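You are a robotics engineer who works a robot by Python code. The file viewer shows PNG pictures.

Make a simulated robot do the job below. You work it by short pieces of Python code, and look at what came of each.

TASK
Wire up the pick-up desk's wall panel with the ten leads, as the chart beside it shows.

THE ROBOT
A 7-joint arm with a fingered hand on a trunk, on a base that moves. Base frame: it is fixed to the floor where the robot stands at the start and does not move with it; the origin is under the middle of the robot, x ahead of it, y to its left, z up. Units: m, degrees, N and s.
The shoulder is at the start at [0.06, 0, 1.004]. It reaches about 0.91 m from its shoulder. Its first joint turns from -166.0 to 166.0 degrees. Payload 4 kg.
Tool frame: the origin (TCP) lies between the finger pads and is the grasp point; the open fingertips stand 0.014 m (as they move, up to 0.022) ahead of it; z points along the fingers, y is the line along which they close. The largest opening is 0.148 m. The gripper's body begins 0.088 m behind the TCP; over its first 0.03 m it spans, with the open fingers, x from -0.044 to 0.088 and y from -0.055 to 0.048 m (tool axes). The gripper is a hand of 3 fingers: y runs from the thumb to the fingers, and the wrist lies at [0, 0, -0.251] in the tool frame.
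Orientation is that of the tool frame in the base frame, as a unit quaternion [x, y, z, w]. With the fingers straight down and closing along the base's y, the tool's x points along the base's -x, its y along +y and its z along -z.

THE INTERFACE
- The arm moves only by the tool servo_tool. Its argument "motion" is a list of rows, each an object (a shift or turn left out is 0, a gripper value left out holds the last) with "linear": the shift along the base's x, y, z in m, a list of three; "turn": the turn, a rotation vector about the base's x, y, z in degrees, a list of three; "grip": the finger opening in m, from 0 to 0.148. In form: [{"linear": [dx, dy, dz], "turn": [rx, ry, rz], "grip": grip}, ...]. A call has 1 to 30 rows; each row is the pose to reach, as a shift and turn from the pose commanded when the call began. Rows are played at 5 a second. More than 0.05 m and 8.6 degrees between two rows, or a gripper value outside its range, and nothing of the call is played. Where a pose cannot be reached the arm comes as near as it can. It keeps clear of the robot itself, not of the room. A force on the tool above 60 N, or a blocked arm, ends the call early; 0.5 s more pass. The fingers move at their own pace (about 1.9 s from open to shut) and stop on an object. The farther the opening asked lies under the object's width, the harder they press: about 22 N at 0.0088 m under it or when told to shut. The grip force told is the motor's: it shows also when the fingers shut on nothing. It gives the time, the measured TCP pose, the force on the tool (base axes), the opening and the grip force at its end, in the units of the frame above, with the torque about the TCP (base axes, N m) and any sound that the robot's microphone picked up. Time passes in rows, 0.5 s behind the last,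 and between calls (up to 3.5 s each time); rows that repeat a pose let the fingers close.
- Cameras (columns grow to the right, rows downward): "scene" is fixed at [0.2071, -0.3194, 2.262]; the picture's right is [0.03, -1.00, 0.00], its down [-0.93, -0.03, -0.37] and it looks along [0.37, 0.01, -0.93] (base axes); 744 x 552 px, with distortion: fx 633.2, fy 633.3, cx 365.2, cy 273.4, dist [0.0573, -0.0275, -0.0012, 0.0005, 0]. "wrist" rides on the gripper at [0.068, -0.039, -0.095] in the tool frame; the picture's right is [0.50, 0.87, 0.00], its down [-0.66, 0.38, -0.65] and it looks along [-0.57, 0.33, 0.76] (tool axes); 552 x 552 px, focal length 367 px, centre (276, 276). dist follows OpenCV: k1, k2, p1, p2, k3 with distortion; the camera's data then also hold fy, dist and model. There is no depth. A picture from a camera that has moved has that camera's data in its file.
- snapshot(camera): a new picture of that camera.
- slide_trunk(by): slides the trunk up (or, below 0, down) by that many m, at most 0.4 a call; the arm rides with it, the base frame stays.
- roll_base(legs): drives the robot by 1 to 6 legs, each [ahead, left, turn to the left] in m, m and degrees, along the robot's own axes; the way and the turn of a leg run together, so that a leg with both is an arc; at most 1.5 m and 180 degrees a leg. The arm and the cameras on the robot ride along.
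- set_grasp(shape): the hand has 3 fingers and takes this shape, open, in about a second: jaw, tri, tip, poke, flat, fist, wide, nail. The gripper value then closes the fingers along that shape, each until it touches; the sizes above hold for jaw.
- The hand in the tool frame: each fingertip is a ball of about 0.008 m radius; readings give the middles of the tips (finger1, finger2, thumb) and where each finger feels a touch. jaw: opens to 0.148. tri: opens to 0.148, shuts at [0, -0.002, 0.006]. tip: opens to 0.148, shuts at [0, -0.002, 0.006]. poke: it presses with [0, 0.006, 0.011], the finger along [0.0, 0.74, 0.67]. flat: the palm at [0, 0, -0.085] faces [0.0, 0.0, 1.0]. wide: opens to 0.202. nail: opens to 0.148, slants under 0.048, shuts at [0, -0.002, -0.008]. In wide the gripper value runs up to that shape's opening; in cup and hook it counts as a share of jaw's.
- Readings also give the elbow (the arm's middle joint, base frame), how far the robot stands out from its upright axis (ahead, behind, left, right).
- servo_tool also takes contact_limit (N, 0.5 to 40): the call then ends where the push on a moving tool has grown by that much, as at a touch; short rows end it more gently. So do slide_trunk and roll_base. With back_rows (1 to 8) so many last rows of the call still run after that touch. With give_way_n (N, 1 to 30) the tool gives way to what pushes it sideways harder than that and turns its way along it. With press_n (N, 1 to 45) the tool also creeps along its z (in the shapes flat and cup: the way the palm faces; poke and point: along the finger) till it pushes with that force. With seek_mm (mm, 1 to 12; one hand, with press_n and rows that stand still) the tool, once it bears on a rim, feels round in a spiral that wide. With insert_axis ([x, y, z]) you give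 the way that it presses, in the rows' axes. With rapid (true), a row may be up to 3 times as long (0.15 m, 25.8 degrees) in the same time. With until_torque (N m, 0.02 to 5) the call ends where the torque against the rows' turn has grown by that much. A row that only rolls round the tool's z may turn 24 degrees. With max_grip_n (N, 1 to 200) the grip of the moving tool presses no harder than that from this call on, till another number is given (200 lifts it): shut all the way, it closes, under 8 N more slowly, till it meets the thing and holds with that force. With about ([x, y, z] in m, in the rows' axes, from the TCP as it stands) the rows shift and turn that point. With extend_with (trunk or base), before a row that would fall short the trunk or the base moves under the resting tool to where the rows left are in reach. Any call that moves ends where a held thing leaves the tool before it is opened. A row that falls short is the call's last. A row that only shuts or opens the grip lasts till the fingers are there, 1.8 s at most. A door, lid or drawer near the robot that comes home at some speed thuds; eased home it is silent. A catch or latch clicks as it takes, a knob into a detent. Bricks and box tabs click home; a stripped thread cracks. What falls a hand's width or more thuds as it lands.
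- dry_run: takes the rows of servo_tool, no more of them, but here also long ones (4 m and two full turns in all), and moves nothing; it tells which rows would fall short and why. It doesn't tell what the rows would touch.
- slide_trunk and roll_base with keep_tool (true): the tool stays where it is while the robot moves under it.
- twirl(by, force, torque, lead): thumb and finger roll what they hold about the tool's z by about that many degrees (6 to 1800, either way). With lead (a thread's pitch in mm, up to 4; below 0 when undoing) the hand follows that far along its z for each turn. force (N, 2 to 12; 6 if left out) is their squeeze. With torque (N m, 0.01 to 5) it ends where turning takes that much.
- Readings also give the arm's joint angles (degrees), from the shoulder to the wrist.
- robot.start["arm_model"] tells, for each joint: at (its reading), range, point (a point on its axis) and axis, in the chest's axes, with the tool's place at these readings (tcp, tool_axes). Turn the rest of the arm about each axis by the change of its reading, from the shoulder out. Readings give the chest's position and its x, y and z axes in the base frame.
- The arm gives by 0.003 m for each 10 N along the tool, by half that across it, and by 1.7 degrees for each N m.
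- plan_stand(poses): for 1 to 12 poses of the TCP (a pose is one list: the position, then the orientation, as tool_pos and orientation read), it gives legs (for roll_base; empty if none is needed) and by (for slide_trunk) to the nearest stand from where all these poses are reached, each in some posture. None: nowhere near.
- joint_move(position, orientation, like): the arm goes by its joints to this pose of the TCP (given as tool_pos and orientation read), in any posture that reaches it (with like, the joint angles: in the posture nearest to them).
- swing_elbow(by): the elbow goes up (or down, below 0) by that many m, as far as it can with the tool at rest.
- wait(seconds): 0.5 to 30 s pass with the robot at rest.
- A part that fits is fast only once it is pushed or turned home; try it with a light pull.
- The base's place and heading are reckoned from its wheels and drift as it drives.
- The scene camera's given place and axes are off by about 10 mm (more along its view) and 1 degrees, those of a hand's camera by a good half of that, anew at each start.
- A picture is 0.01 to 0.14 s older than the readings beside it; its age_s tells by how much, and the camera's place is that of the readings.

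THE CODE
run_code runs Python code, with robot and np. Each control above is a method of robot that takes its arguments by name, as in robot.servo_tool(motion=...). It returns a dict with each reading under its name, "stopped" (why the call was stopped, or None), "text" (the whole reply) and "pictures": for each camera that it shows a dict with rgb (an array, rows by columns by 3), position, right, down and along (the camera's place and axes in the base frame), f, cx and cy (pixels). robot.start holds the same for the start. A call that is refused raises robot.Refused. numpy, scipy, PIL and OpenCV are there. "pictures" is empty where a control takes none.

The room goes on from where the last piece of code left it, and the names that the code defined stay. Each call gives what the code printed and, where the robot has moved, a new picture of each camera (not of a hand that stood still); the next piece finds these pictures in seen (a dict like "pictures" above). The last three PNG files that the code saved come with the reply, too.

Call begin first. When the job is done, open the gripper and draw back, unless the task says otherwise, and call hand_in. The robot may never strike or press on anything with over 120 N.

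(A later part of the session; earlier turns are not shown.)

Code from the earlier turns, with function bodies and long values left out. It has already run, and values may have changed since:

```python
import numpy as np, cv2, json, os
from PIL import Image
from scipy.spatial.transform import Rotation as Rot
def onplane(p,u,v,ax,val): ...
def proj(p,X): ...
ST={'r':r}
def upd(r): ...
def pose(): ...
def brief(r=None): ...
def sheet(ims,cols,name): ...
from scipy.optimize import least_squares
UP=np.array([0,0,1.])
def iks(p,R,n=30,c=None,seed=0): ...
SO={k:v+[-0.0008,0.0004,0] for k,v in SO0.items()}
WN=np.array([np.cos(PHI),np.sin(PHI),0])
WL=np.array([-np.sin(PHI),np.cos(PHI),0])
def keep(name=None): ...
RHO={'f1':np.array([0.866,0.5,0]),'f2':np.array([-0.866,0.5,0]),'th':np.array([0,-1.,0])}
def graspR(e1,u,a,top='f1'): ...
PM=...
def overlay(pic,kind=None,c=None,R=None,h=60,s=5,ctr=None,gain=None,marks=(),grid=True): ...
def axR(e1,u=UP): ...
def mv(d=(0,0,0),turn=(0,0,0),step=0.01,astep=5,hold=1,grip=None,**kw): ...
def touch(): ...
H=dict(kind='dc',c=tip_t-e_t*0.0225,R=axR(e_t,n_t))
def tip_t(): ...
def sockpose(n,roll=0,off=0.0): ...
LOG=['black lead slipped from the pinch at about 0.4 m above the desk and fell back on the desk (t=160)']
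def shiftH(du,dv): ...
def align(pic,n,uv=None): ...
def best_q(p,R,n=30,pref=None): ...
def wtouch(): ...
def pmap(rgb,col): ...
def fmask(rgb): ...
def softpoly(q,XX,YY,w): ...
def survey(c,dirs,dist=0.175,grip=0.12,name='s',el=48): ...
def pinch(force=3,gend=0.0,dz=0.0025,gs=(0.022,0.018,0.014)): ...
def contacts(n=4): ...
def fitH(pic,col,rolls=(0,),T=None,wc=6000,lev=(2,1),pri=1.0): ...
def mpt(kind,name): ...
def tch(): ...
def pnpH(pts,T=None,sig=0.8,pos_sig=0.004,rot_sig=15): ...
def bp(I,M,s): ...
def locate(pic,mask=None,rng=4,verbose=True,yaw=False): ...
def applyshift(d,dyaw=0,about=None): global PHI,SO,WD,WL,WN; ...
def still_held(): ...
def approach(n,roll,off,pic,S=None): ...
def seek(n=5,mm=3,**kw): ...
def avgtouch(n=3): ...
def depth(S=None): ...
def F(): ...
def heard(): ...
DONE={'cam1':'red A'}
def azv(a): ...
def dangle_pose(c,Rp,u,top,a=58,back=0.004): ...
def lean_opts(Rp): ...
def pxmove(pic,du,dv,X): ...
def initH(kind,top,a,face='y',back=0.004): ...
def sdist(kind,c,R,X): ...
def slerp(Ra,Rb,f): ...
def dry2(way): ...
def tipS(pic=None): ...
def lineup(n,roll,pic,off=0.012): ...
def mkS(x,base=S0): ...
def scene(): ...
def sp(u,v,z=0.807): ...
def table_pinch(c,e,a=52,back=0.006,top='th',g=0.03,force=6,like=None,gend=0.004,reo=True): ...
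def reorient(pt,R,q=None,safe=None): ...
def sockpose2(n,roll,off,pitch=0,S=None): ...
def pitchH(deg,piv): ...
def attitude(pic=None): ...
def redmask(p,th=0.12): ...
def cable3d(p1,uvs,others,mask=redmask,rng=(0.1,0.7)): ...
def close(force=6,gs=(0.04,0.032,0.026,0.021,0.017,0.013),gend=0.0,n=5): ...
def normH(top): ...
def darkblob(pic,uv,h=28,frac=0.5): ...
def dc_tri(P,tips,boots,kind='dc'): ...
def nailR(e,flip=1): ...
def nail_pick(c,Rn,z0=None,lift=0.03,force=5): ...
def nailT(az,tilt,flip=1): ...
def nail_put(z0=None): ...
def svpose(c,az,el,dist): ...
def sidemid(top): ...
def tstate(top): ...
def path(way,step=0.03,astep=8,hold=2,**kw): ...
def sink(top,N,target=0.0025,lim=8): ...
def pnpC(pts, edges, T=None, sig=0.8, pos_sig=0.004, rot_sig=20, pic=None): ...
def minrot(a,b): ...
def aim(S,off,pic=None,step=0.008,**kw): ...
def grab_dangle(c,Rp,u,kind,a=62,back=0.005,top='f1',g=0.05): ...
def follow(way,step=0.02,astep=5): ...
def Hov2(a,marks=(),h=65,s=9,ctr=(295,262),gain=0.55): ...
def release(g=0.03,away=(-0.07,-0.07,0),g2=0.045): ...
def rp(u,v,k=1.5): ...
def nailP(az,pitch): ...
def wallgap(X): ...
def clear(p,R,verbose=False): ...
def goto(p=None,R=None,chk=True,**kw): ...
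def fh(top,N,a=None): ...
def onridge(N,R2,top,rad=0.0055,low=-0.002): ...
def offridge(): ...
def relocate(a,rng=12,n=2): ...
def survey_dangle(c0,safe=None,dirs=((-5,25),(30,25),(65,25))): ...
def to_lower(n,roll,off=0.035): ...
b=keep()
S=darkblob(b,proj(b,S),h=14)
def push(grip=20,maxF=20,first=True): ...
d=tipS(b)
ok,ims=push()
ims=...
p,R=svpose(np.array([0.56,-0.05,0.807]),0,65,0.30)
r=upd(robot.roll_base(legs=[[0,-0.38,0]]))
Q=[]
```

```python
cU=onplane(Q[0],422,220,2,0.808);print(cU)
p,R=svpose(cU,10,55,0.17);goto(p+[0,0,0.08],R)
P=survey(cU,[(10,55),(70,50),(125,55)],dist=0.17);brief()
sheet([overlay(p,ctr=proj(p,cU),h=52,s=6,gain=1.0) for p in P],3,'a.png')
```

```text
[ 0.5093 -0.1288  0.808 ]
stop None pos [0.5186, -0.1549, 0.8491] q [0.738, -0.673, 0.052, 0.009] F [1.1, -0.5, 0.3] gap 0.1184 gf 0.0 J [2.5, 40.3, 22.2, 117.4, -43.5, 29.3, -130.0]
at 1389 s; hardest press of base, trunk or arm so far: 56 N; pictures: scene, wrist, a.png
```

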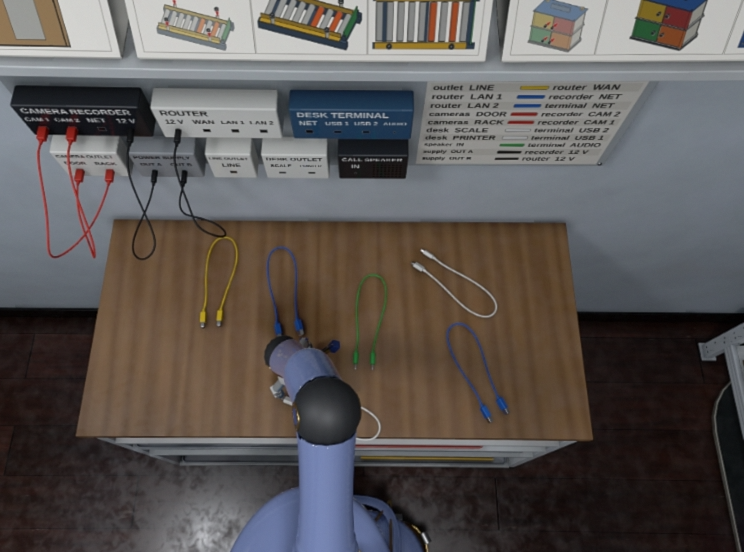

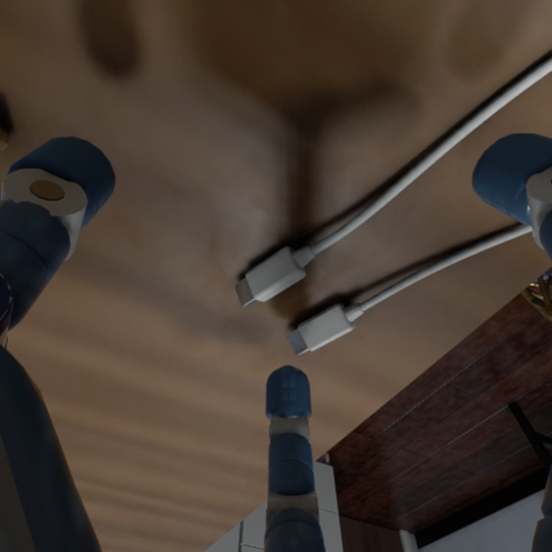

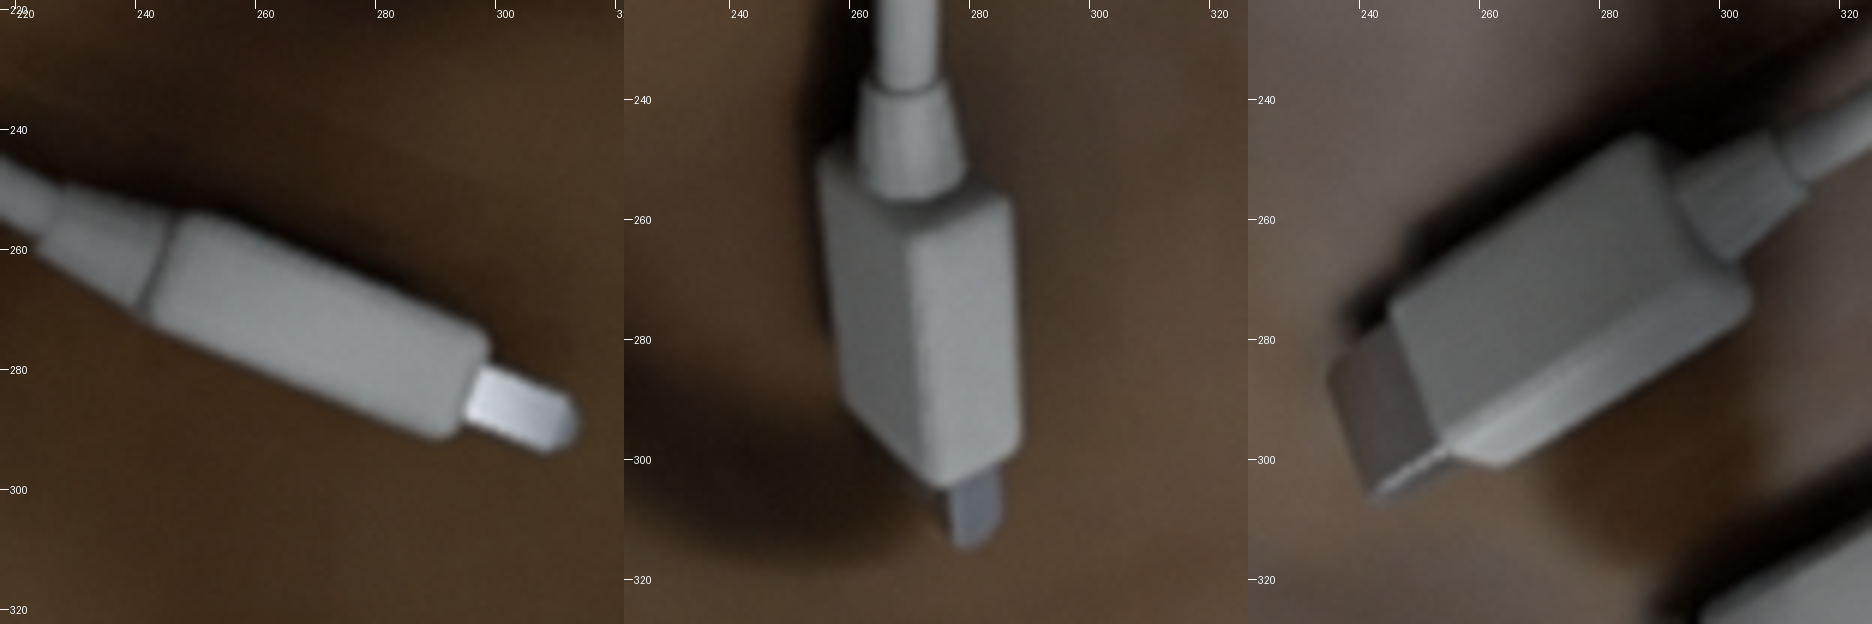

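```python
PM['usb']=dict(L=0.024,W=0.015,H=0.008,Ln=0.010,Wn=0.012,Hn=0.0045,Lb=0.008,Db=0.006,rnd=False,ch=0.0015)
def mvfit(kind,pics,ptsl,c0,R0,dims=(),off=0.7):
    m0=dict(PM[kind]);n=len(pics)
    def f(x):
        for i,k in enumerate(dims): PM[kind][k]=m0[k]+x[6+2*n+i]/1000
        c=c0+x[:3]/1000;R=R0*Rot.from_rotvec(np.radians(x[3:6]));o=[]
        for i,(p,pts) in enumerate(zip(pics,ptsl)):
            o+=[(proj(p,c+R.apply(mpt(kind,k)))+x[6+2*i:8+2*i]-uv)/0.7 for k,uv in pts.items()];o.append(x[6+2*i:8+2*i]/off)
        return np.concatenate(o+[x[:3]/30,x[3:6]/60])
    s=least_squares(f,np.zeros(6+2*n+len(dims)),loss='soft_l1',f_scale=2);x=s.x;f(x)
    c=c0+x[:3]/1000;R=R0*Rot.from_rotvec(np.radians(x[3:6]));e=R.apply([1,0,0])
    print('c',c,'e',e.round(3),'az',round(np.degrees(np.arctan2(e[1],e[0])),1),'y',R.apply([0,1,0]).round(3),'rms',np.sqrt(np.mean(s.fun**2)).round(2),'max',np.abs(s.fun).max().round(1),{k:round(PM[kind][k],4) for k in dims})
    return c,R
pts=[{'r+-':(249,253),'r++':(241.5,271.5),'f+-':(299.5,274.5),'f++':(292,292.5),'n+-':(312,284.5),'n++':(308.5,293.7),'boot':(226,254.5)},
{'r++':(269.5,262),'r+-':(287.5,256),'f++':(273.5,305.5),'f+-':(289,298.5),'r-+':(254.5,249),'f-+':(259,290.5),'boot':(269,236)},
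{'r-+':(286,245),'f-+':(244.5,274.5),'f++':(254.5,298),'r++':(297.5,269),'r+-':(306,274.5),'f+-':(263,302),'n++':(242,306.5),'n-+':(234.5,285.5),'boot':(311.5,250)}]
c,Rp=mvfit('usb',P,pts,cU,axR(azv(70))*Rot.from_rotvec([np.radians(60),0,0]),dims=('L','W','H','Ln','Wn','Hn','Lb'))
sheet([overlay(p,'usb',c,Rp,h=52,s=5,gain=0.8) for p in P],3,'a.png')
e=Rp.apply([1,0,0]);R1=graspR(e*[1,1,0],UP,50,'f1')
for l in iks(c+[0,0,0.01],R1,20)[:5]: print(round(l[0]),l[1].round(0))
```

```text
c [ 0.5099 -0.13    0.8081] e [0.282 0.959 0.021] az 73.6 y [-0.514  0.133  0.847] rms 0.5 max 1.9 {'L': np.float64(0.0255), 'W': np.float64(0.0139), 'H': np.float64(0.0093), 'Ln': np.float64(0.0092), 'Wn': np.float64(0.0119), 'Hn': np.float64(0.0048), 'Lb': np.float64(0.008)}
23 [  28.   56.   17.  124.   88.   36. -118.]
23 [   1.   55.  -11.  124.   99.   58. -116.]
23 [ 59.  76.  51. 124. -12.   6. -34.]
23 [  14.   54.    3.  124.   94.   47. -118.]
23 [ 56.  73.  48. 124.  28.   7. -72.]
at 1389 s; hardest press of base, trunk or arm so far: 56 N; pictures: a.png
```

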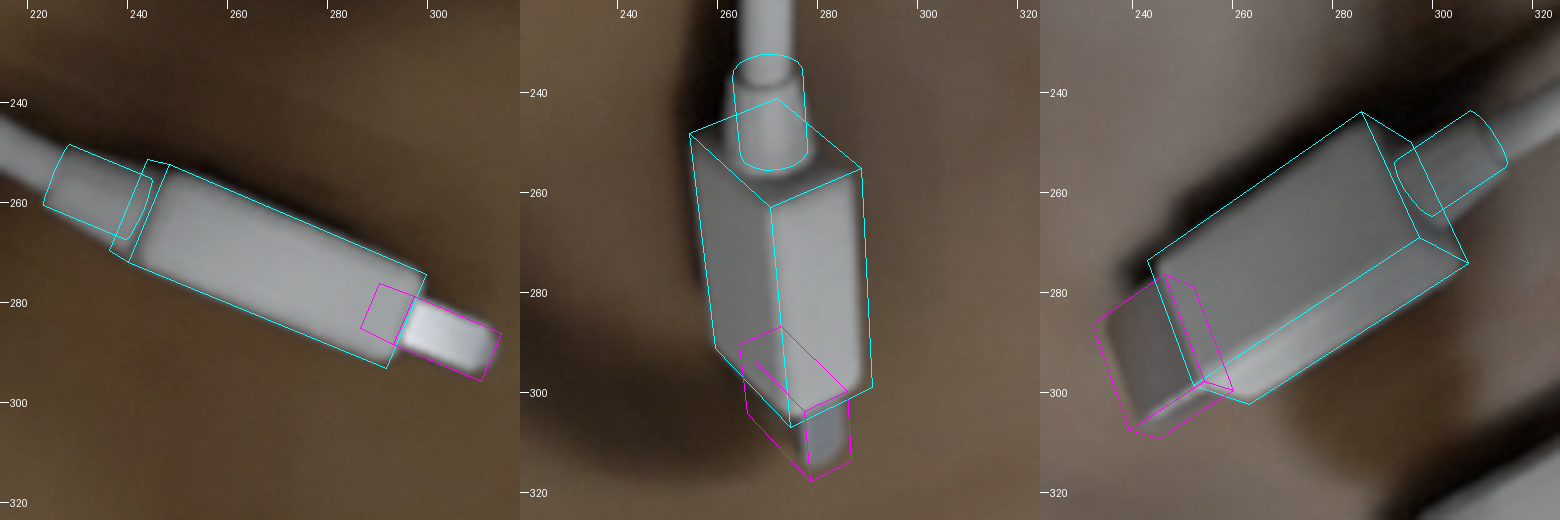

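```python
PM['usb'].update(L=0.025,W=0.0138,H=0.009,Ln=0.009,Wn=0.012,Hn=0.0046,Lb=0.008)
goto(pose()[0]+[0,0,0.1])
i1,i2,i3=table_pinch(c,e,a=52,top='f1',g=0.027,like=[14,54,3,124,94,47,-118])
initH('usb','f1',52,back=0.006)
T=avgtouch(2);a=keep();print(T)
sheet([overlay(i1,'usb',c,Rp,h=65,s=5,ctr=(285,260)),Hov2(a,h=65,s=5,ctr=(285,260),gain=0.8)],2,'a.png')
```

```text
J [16.6, 30.1, 3.4, 131.0, 78.9, 51.3, -95.8] 
tips [[0.017, 0.01, 0.0058], [-0.0175, 0.0111, 0.0054], [0.0, -0.0209, 0.0066]] touch [None, None, [-0.0053, -0.0217, 0.0156]] gap 0.0255 gf 0.0 F [-0.1, -0.3, 3.2] None stop stopped in row 10: the force on the tool changed by as much as was asked; the commanded pose now lies on the row's line, as far along as the tool got
tips [[0.0097, 0.0043, 0.0035], [-0.0105, 0.0072, 0.0049], [0.0001, -0.014, 0.0057]] touch [[0.0039, 0.0046, 0.0102], [-0.0069, -0.0006, 0.005], [-0.0031, -0.0068, 0.0048]] gap 0.0148 gf 4.0 F [-0.2, 0.3, 0.0] [0.3, -0.05, 0.0] stop None
[ 0.5135 -0.1262  0.8155]
[ 0.5111 -0.1374  0.8093]
[ 0.5041 -0.1354  0.8096]
tips [[0.0077, 0.0049, 0.0047], [-0.0099, 0.0064, 0.0048], [-0.0005, -0.0124, 0.0047]] touch [[0.0025, 0.0032, 0.0083], [-0.0074, 0.0002, 0.0053], [-0.0018, -0.0073, 0.0038]] gap 0.0144 gf 4.6 F [0.3, 0.2, 0.1] None stop None
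[array([0.0023, 0.0032, 0.0085]), array([-0.0068, -0.0002,  0.0053]), array([-0.0022, -0.0069,  0.0046])]
at 1404 s; hardest press of base, trunk or arm so far: 56 N; pictures: scene, wrist, a.png
```

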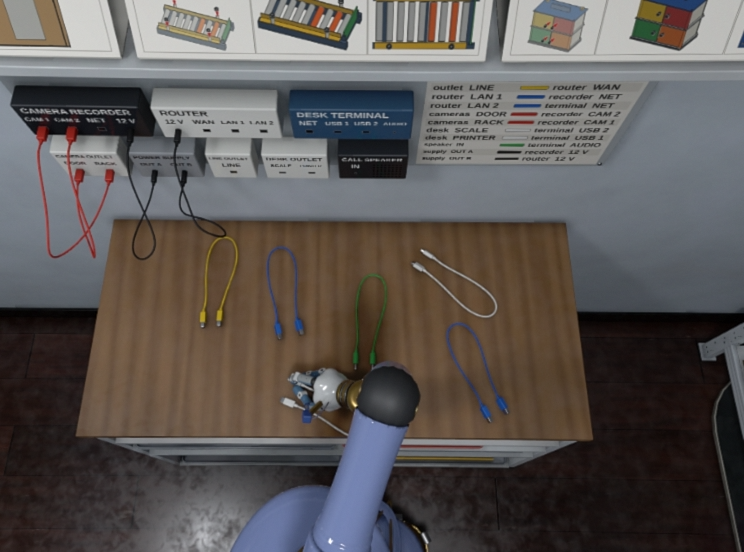

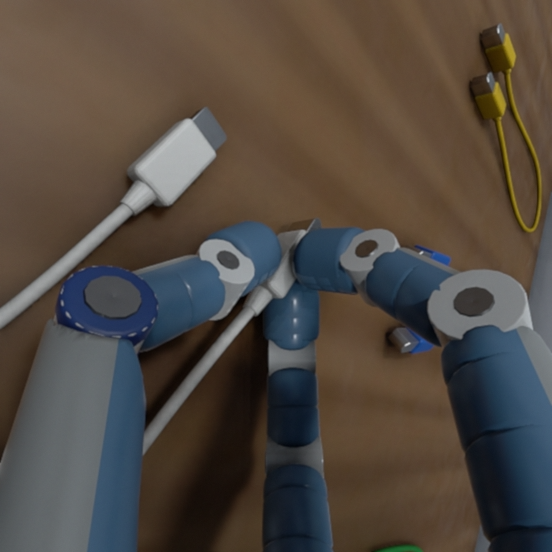

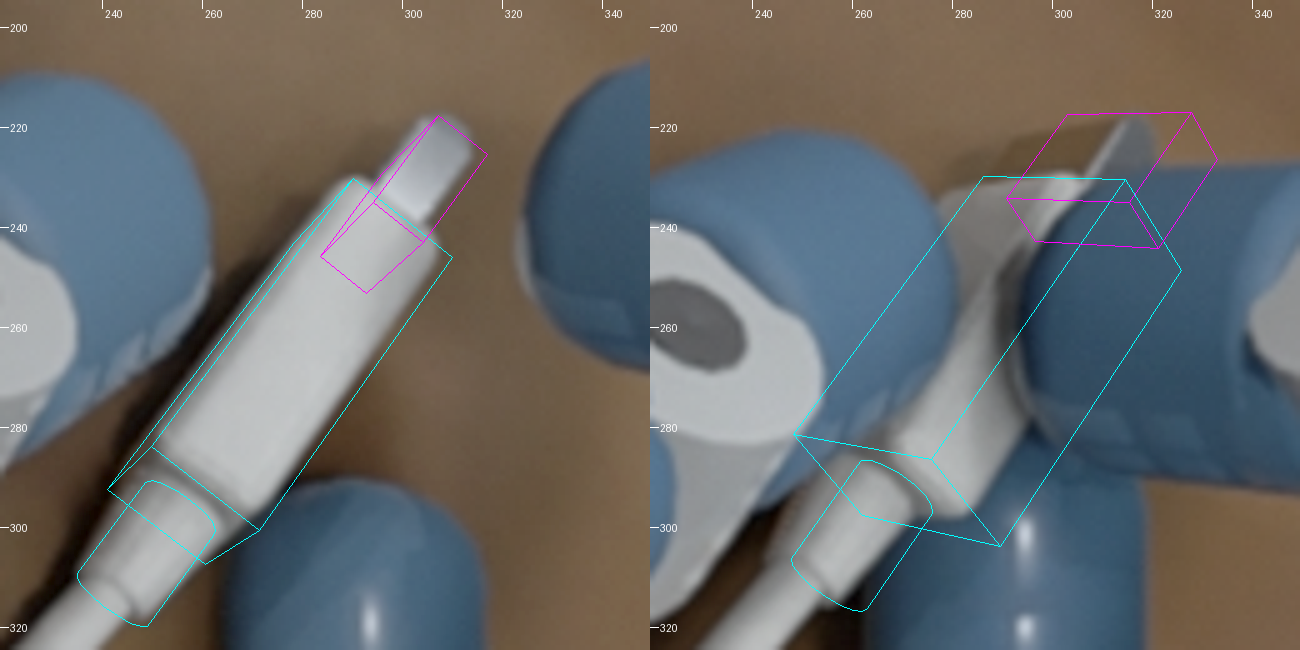

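```python
shiftH(-11,-2)
def to_upper(n,roll,off=0.04,x1=0.58,dy=0.0):
    p0,R0=pose();pS,RS=sockpose(n,roll,off)
    way=[(np.array([p0[0]*0.5+x1*0.5,p0[1],0.97]),R0),(np.array([x1,(p0[1]*2+pS[1])/3,1.17]),slerp(R0,RS,0.4)),(np.array([x1+0.05,pS[1]+dy,1.33]),RS),(pS+[-0.03,dy/2,0.03],RS),(pS,RS),(pS+WN*0.055,RS)]
    t=dry2(way);print(t)
    if 'every row' not in t: return way
    follow(way[:5],step=0.025,astep=6);brief();return way
way=to_upper('usb1',180,dy=-0.02)
T=avgtouch(2);a=keep();relocate(a,16)
Hov2(a,[SO['usb1']],gain=0.8,ctr=(285,262)).save('a.png')
```

```text
every row is in reach
[[2.3, 4.6, 9.1], [-6.7, 1.0, 5.6], [-3.0, -6.6, 4.3]] 4.9 0.0125 [-0.7 -0.  -0.4]
[[2.1, 2.2, 7.2], [-6.6, 0.8, 5.4], [-2.5, -6.6, 4.5]] 6.1 0.0128 [ 0.2 -0.4 -0.3]
[[1.9, 1.7, 8.2], [-6.6, 1.3, 4.9], [-2.0, -6.8, 4.8]] 5.9 0.0124 [ 0.3  0.3 -0.5]
[[2.1, 1.9, 7.6], [-7.1, 1.0, 4.6], [-2.4, -6.5, 4.2]] 6.3 0.0124 [ 0.1 -0.7 -0.2]
[[2.2, 2.4, 8.0], [-6.3, -0.3, 6.0], [-2.3, -6.7, 5.1]] 5.4 0.0099 [0.5 0.1 0.4]
stop None pos [0.8178, -0.2219, 1.2801] q [0.7, -0.106, 0.441, -0.552] F [0.5, 0.1, 0.4] gap 0.0099 gf 5.4 J [18.9, 35.8, 4.0, 80.0, 103.8, 59.4, 29.9]
locate n,t,z [1.78 4.15 0.01 0.17] ncc 0.88 px 25432
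locate n,t,z [ 0.16  0.02 -0.02 -0.01] ncc 0.9 px 25219
at 1414 s; hardest press of base, trunk or arm so far: 56 N; pictures: scene, wrist, a.png
```

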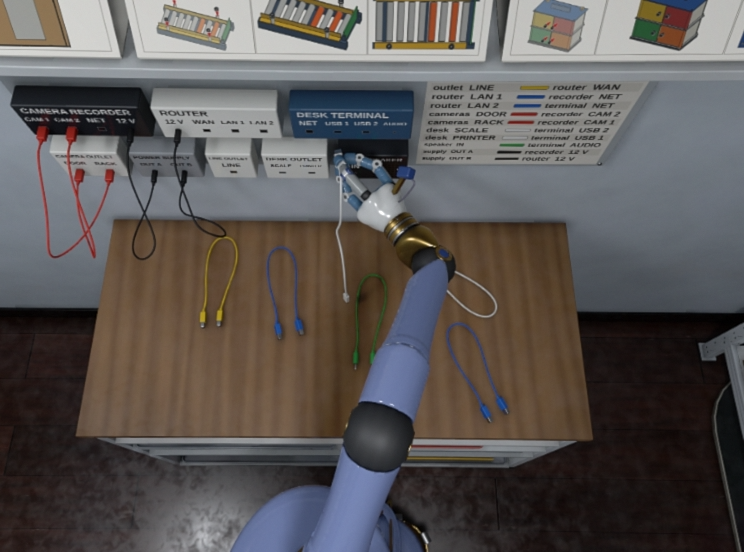

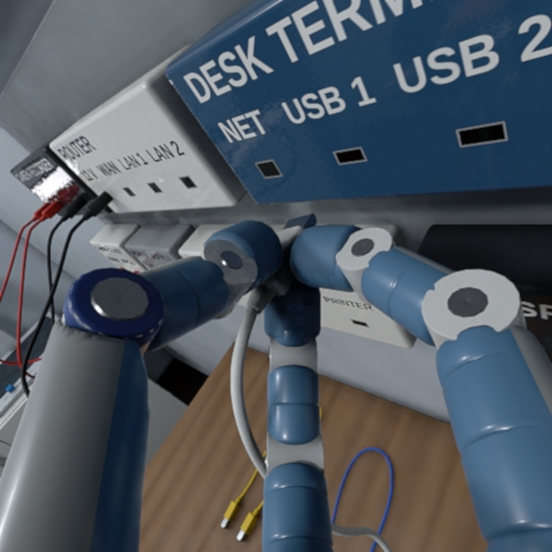

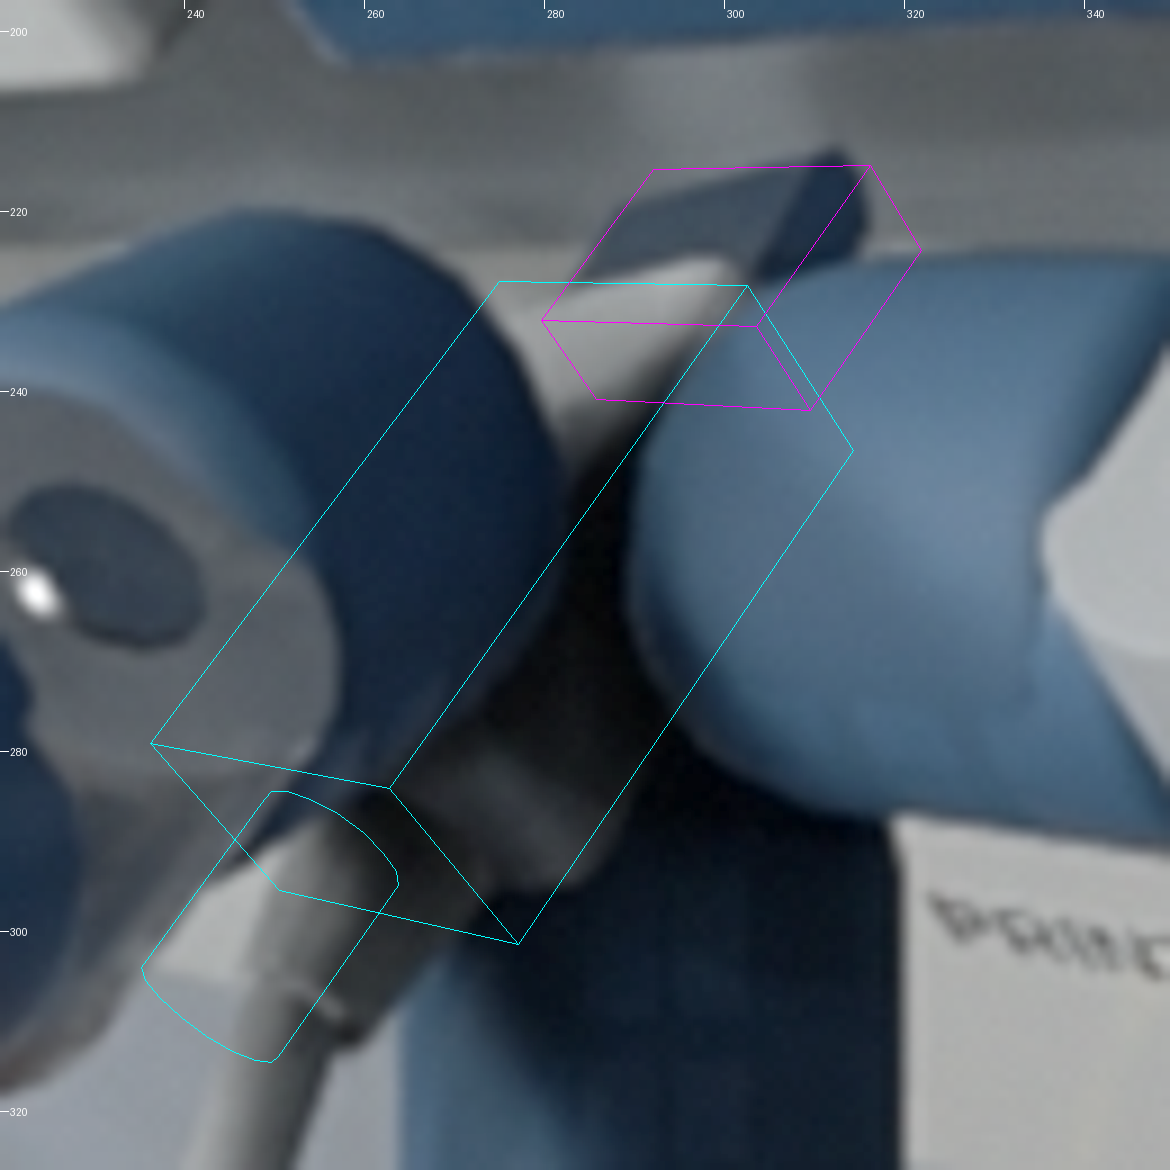

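```python
pnpH({'n+-':(309.3,214.5),'n--':(288,219.5),'n++':(316.3,222),'f+-':(300,225),'r+-':(271,279.5),'r++':(283.5,295),'boot':(252.5,309)},T)
im0=Hov2(a,gain=0.7,ctr=(285,255),s=6)
approach('usb1',180,0.010,a);b=keep();L=locate(b);S=SO['usb1']+L[0];ST['S']=S;attitude(b)
sheet([im0,Hov2(b,[S],gain=0.7,ctr=(295,245),s=6)],2,'a.png')
```

```text
dx [-0.1  1.4  1.8 -5.9  1.9 -7.1] sd [0.3 0.3 0.5 1.6 0.6 0.7] res [ 0.9 -0.6 -1.1 -0.1  0.2  0.6 -0.1  0.2 -1.7  0.2  1.6  0.5  0.3 -0.8  0.4 -1.5 -3.3]
c [-0.0028 -0.0031  0.0121] e [0.4565 0.2336 0.8585] y [ 0.7905  0.3363 -0.5119] contacts [array([-0.1,  7.9,  2.7]), array([-7. ,  1.4,  4.6]), array([-6.5,  2.6, -3.6])]
move [28.6  7.4 -1.9] [ 5.7  2.3 -6.9]
locate n,t,z [ 1.57  0.25 -0.58] ncc 0.86 px 20171
nose yaw(left+) -0.4 pitch(up+) 0.0 roll -180.0 tip [-10.7  -0.6  -0.5]
at 1419 s; hardest press of base, trunk or arm so far: 56 N; pictures: scene, wrist, a.png
```

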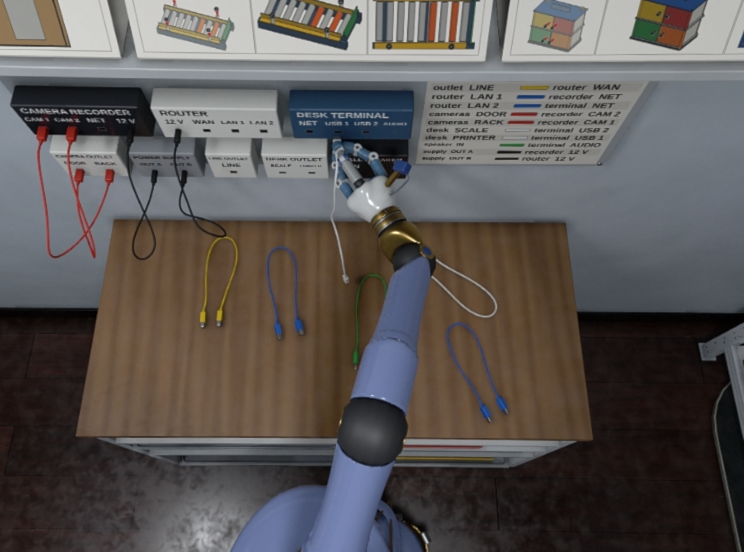

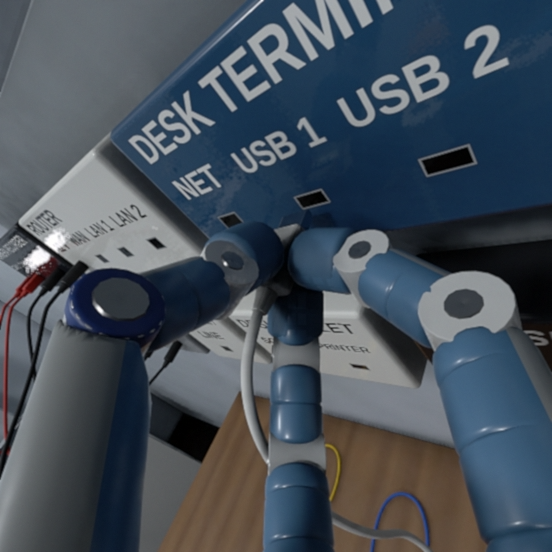

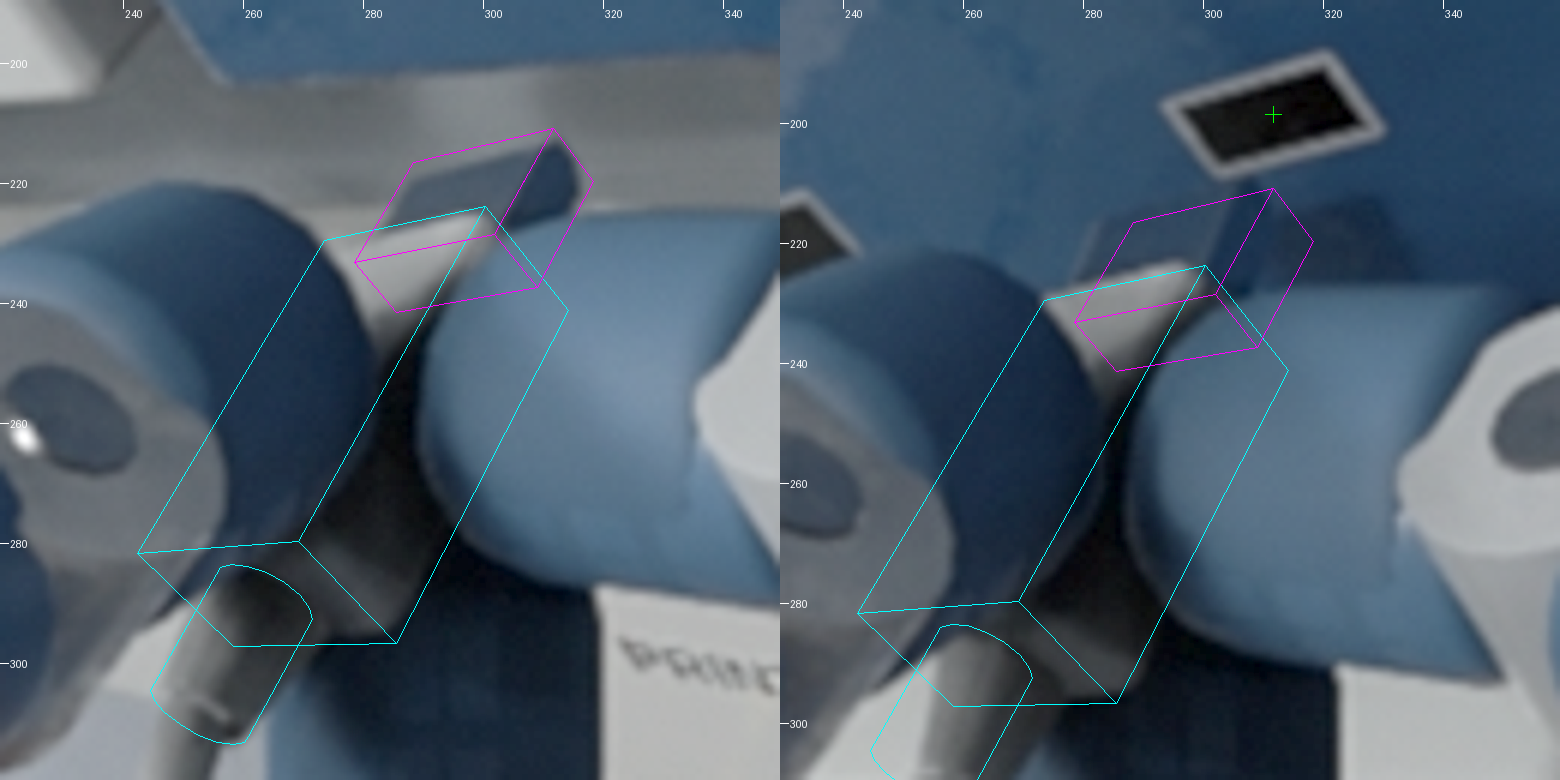

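```python
T=tch()
pnpH({'n+-':(305.3,211.7),'n--':(283,216),'f+-':(296.5,222.7),'r+-':(273,281),'r++':(286,296),'boot':(257.5,311)},T)
shiftH(-1.2,-0.6)
approach('usb1',180,0.004,b,S);c_=keep();attitude(c_)
r=mv(WN*0.009,step=0.001,contact_limit=2.5);d_=keep();attitude(d_);touch()
sheet([Hov2(i,[S],gain=0.7,ctr=(290,250),s=6) for i in (c_,d_)],2,'a.png')
```

```text
dx [-0.7  0.3  1.2  0.9  5.8 -1.1] sd [0.3 0.2 0.5 1.6 0.7 0.8] res [ 0.5 -1.1 -0.5  0.6  0.5  1.1 -1.   1.2  2.2 -0.8 -0.1 -0.5  1.5  0.1 -2.4]
c [-0.0034 -0.0029  0.0132] e [0.4809 0.1345 0.8664] y [ 0.7932  0.3544 -0.4952] contacts [array([-2.6,  8.5,  2.8]), array([-8.1,  2.8,  5.3]), array([-6.6,  2.6, -4.1])]
move [ 5.7 -0.4  1.7] [-1.4  5.7 -0.7]
nose yaw(left+) 0.3 pitch(up+) 0.1 roll -179.7 tip [-5.5  0.7  1.6]
nose yaw(left+) 0.3 pitch(up+) 0.2 roll -179.7 tip [0.8 0.2 0.7]
tips [[0.0054, 0.0042, 0.0035], [-0.0092, 0.0074, 0.0061], [-0.0003, -0.0118, 0.0046]] touch [[0.0001, 0.0015, 0.006], [-0.0058, 0.003, 0.0045], [-0.0029, -0.0062, 0.0056]] gap 0.009 gf 5.6 F [-0.8, 0.2, 0.3] None stop stopped in row 8: the force on the tool changed by as much as was asked; the commanded pose now lies on the row's line, as far along as the tool got
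at 1424 s; hardest press of base, trunk or arm so far: 56 N; pictures: scene, wrist, a.png
```

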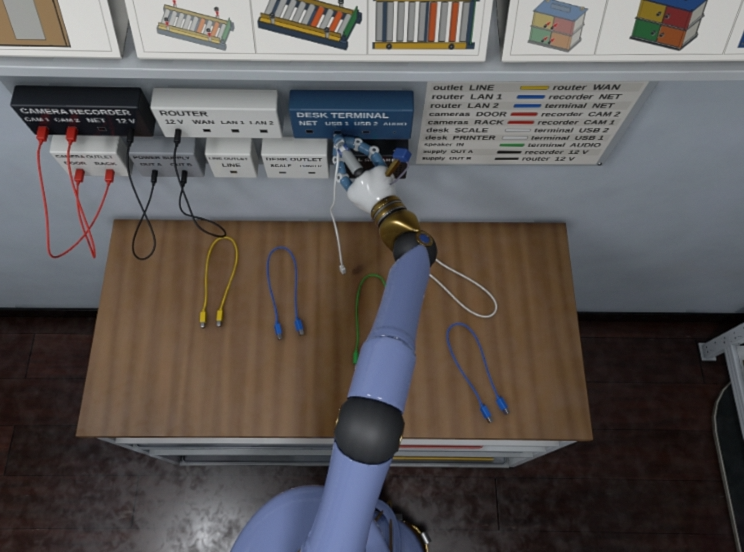

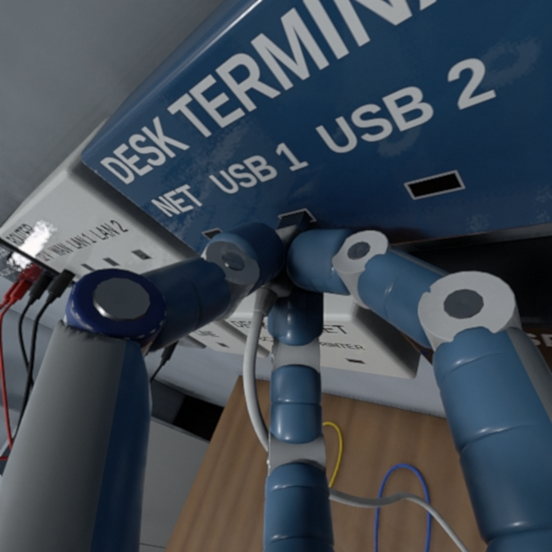

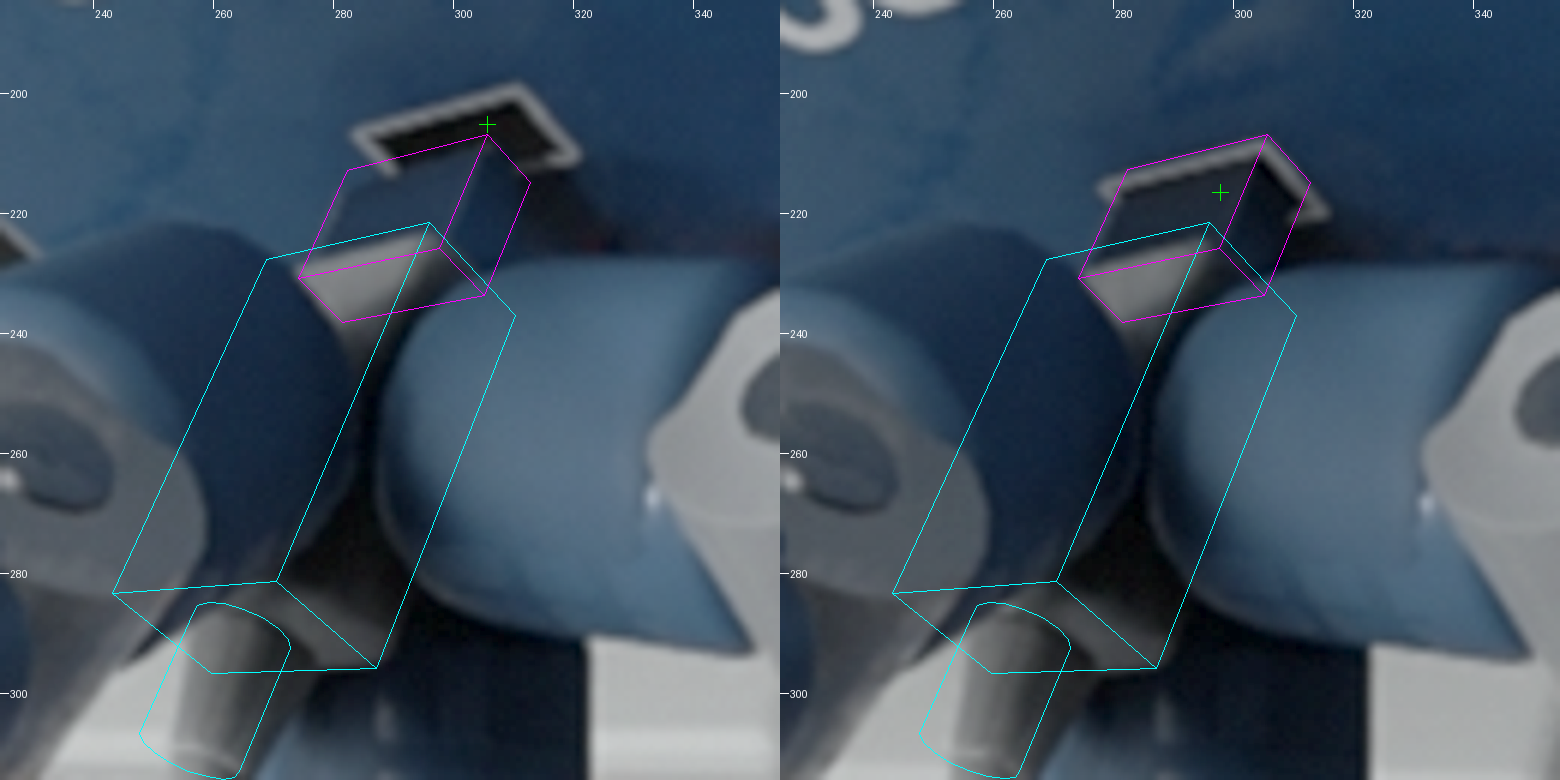

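```python
r=mv(WN*0.003,step=0.001,hold=1);print(tipS().round(1),F())
ok,ims=push(first=False,grip=16);touch()
if ok:
    DONE['usb1']='white 2';j,k=release(g=0.024,away=(-0.06,-0.06,0.0),g2=0.045);ims=ims+[j]
sheet([overlay(i,'usb',S-WN*0.0125,axR(WN),h=60,s=5,gain=0.7) for i in ims],2,'a.png')
```

```text
[ 1.5 -1.   0.7] [-3.5 -0.   0.8]
0 [ 2.5 -2.9  1.4] [-6.4 -2.5 -0.7] 16.4 [] 
1 [ 4.6 -3.2  1. ] [-7.  -2.1  0.5] 16.2 [] 
2 [ 5.3 -3.9  1.2] [-9.  -2.9  0. ] 16.3 [] 
3 [ 8.  -4.8  1.6] [-10.7  -2.6  -0.6] 15.2 [] 
4 [ 8.5 -4.9  1.2] [-12.2  -3.1   0.4] 16.3 [] 
5 [ 9.8 -6.5  1.5] [-13.5  -1.8   0.3] 16.3 [] 
6 [11.6 -7.7  1.6] [-13.3  -2.3   0.3] 16.5 [] 
7 [12.8 -7.6  1.2] [-15.5  -2.   -1. ] 15.8 [] 
wiggle [-15.1  -2.2  -2.1] []
8 [13.2 -7.3  1.3] [-15.1  -2.2  -2.1] 16.1 [] 
wiggle [-9.4 -2.2 -0.2] []
9 [14.9 -7.5  1.5] [-9.4 -2.2 -0.2] 15.6 [] 
lost
tips [[0.0021, 0.0009, 0.0043], [-0.0055, 0.0055, 0.0061], [0.0001, -0.0072, 0.0044]] touch None gap 0.0 gf 15.6 F [-9.2, -3.0, -0.2] None stop None
at 1439 s; hardest press of base, trunk or arm so far: 56 N; pictures: scene, wrist, a.png
```

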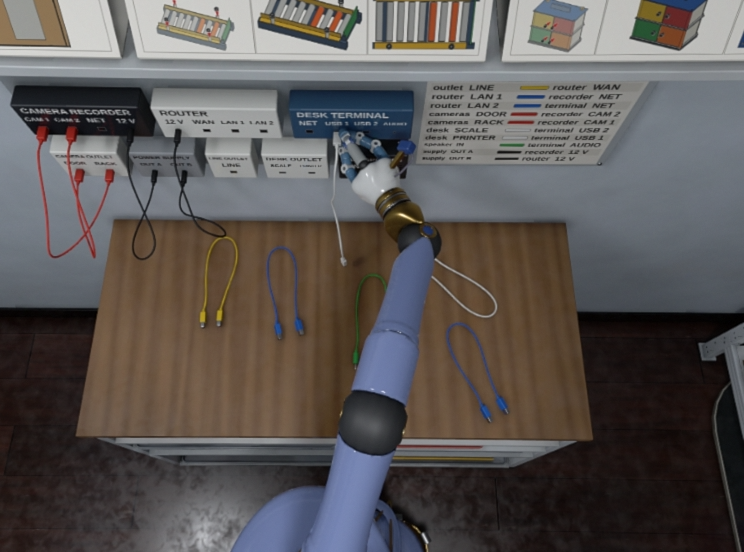

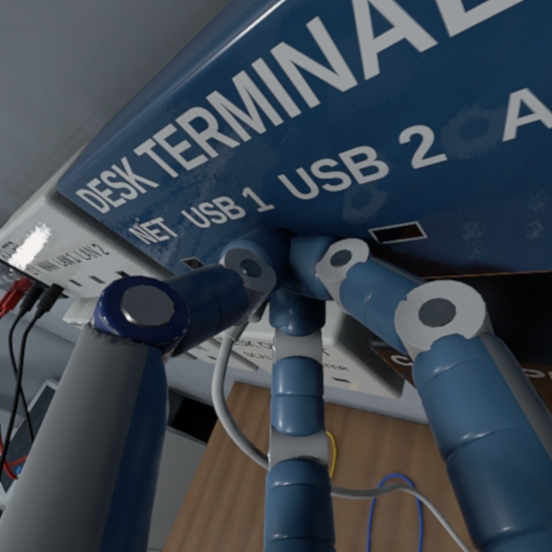

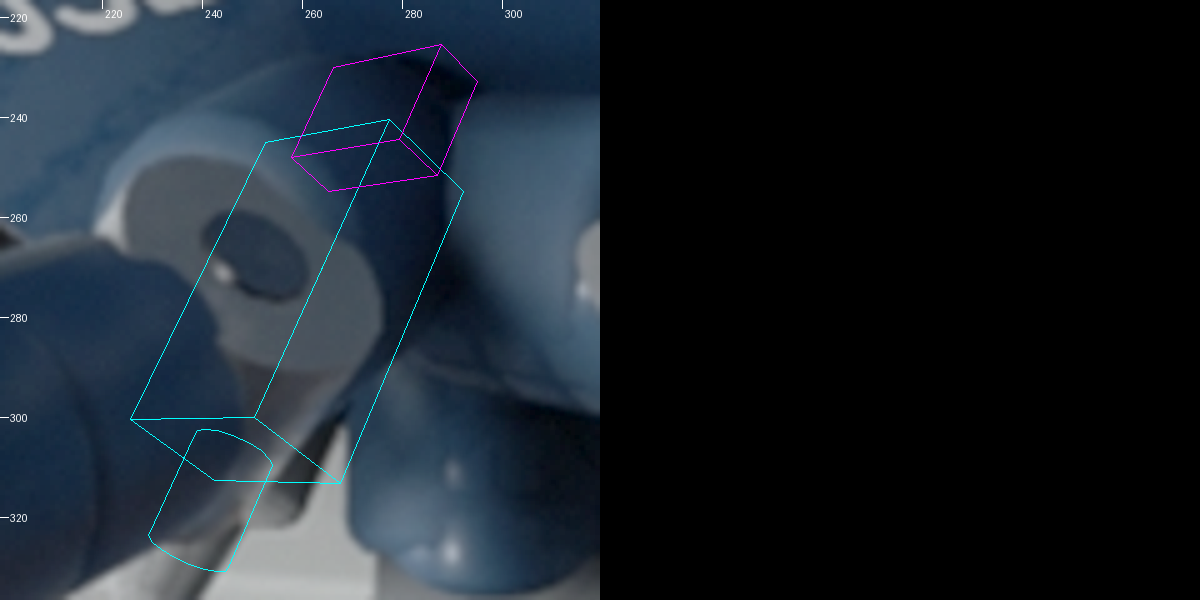

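```python
LOG.append('fingers slid off white plug at USB1 and pressed the terminal face ~10-15 N (t=1439); plug stayed in')
mv(-WN*0.008-WL*0.003,step=0.002,hold=1);print(F())
mv(-WN*0.012-WL*0.010,step=0.004,hold=3,grip=0.03,max_grip_n=200);touch();a=keep()
overlay(a,'usb',S-WN*0.0125,axR(WN),h=70,s=7,gain=0.7).save('a.png')
```

```text
[ 3.  -1.6  1. ]
tips [[0.0205, 0.0118, 0.0064], [-0.0202, 0.0121, 0.006], [0.0001, -0.0232, 0.0058]] touch None gap 0.0305 gf 0.1 F [0.1, -0.3, -0.1] [-0.51, 0.06, -0.4] stop None
at 1442 s; hardest press of base, trunk or arm so far: 56 N; pictures: scene, wrist, a.png
```

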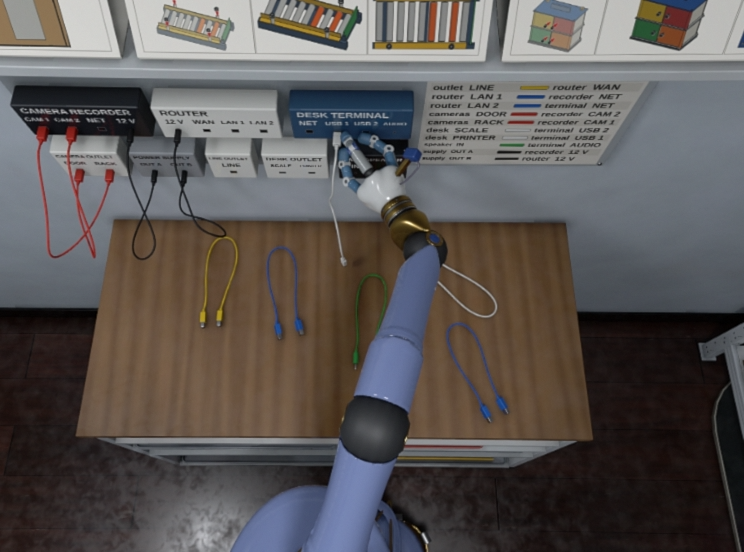

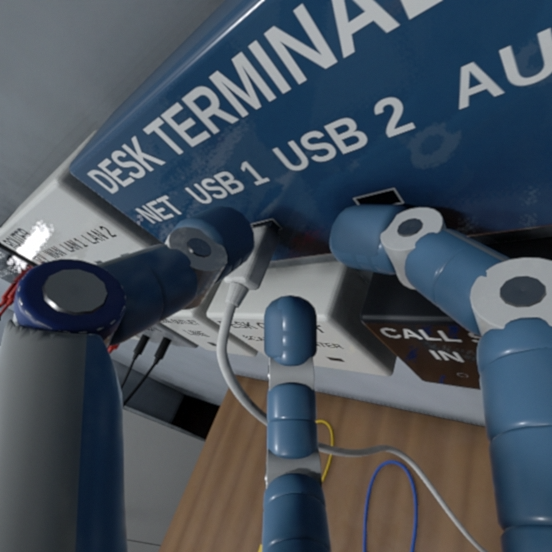

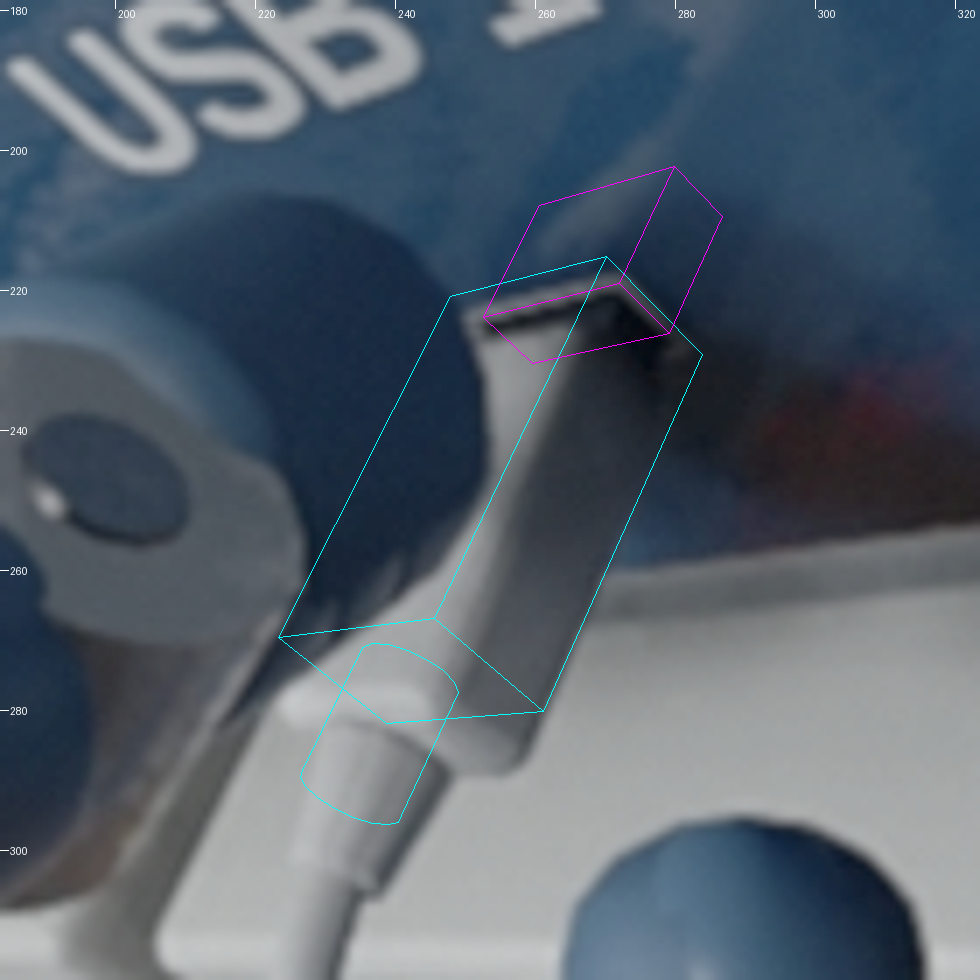

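```python
def regrip(kind,S,depth,roll,a=66,g=0.03,top='f1',fwd=0.0115,side=-0.001):
    m=PM[kind];initH(kind,top,a);H['c']=RHO[top]*side+[0,0,fwd]
    Rs=Rot.from_rotvec(WN*np.radians(roll))*axR(WN,UP);R=Rs*H['R'].inv();p=S+WN*depth-R.apply(tip_t())
    b=keep();p1=p-WN*0.008
    mv(p1-b['tp'],(R*b['tR'].inv()).as_rotvec(degrees=True),step=0.004,astep=3,grip=g,contact_limit=3);print(ST['r']['stopped'])
    b=keep();mv(p-b['tp'],step=0.003,grip=g-0.004,contact_limit=3,hold=2);print(ST['r']['stopped']);return keep()
b=regrip('usb',S,0.005,180);touch()
close(8);c_=keep();print([(H['R'].inv().apply(t-H['c'])*1000).round(1) for t in tch()])
sheet([Hov2(i,[S],gain=0.7,ctr=(290,250),s=6) for i in (b,c_)],2,'a.png')
```

```text
None
None
tips [[0.0179, 0.0118, 0.0063], [-0.0179, 0.0102, 0.006], [-0.0004, -0.0209, 0.0064]] touch None gap 0.025 gf 0.2 F [-0.4, -1.0, 0.1] [0.0, 0.03, -0.44] stop None
tips [[0.0086, 0.0052, 0.0035], [-0.0113, 0.0069, 0.005], [0.0, -0.012, 0.0037]] touch [[0.0027, 0.002, 0.0055], [-0.0079, 0.0006, 0.0051], [-0.0034, -0.0057, 0.0058]] gap 0.0141 gf 5.8 F [-1.5, -0.9, -0.6] [-0.55, 0.1, -0.08] stop None
[array([-3.7,  6.4,  0.4]), array([-8.1, -2.5,  4.5]), array([-7.2, -2.1, -3.2])]
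at 1448 s; hardest press of base, trunk or arm so far: 56 N; pictures: scene, wrist, a.png
```

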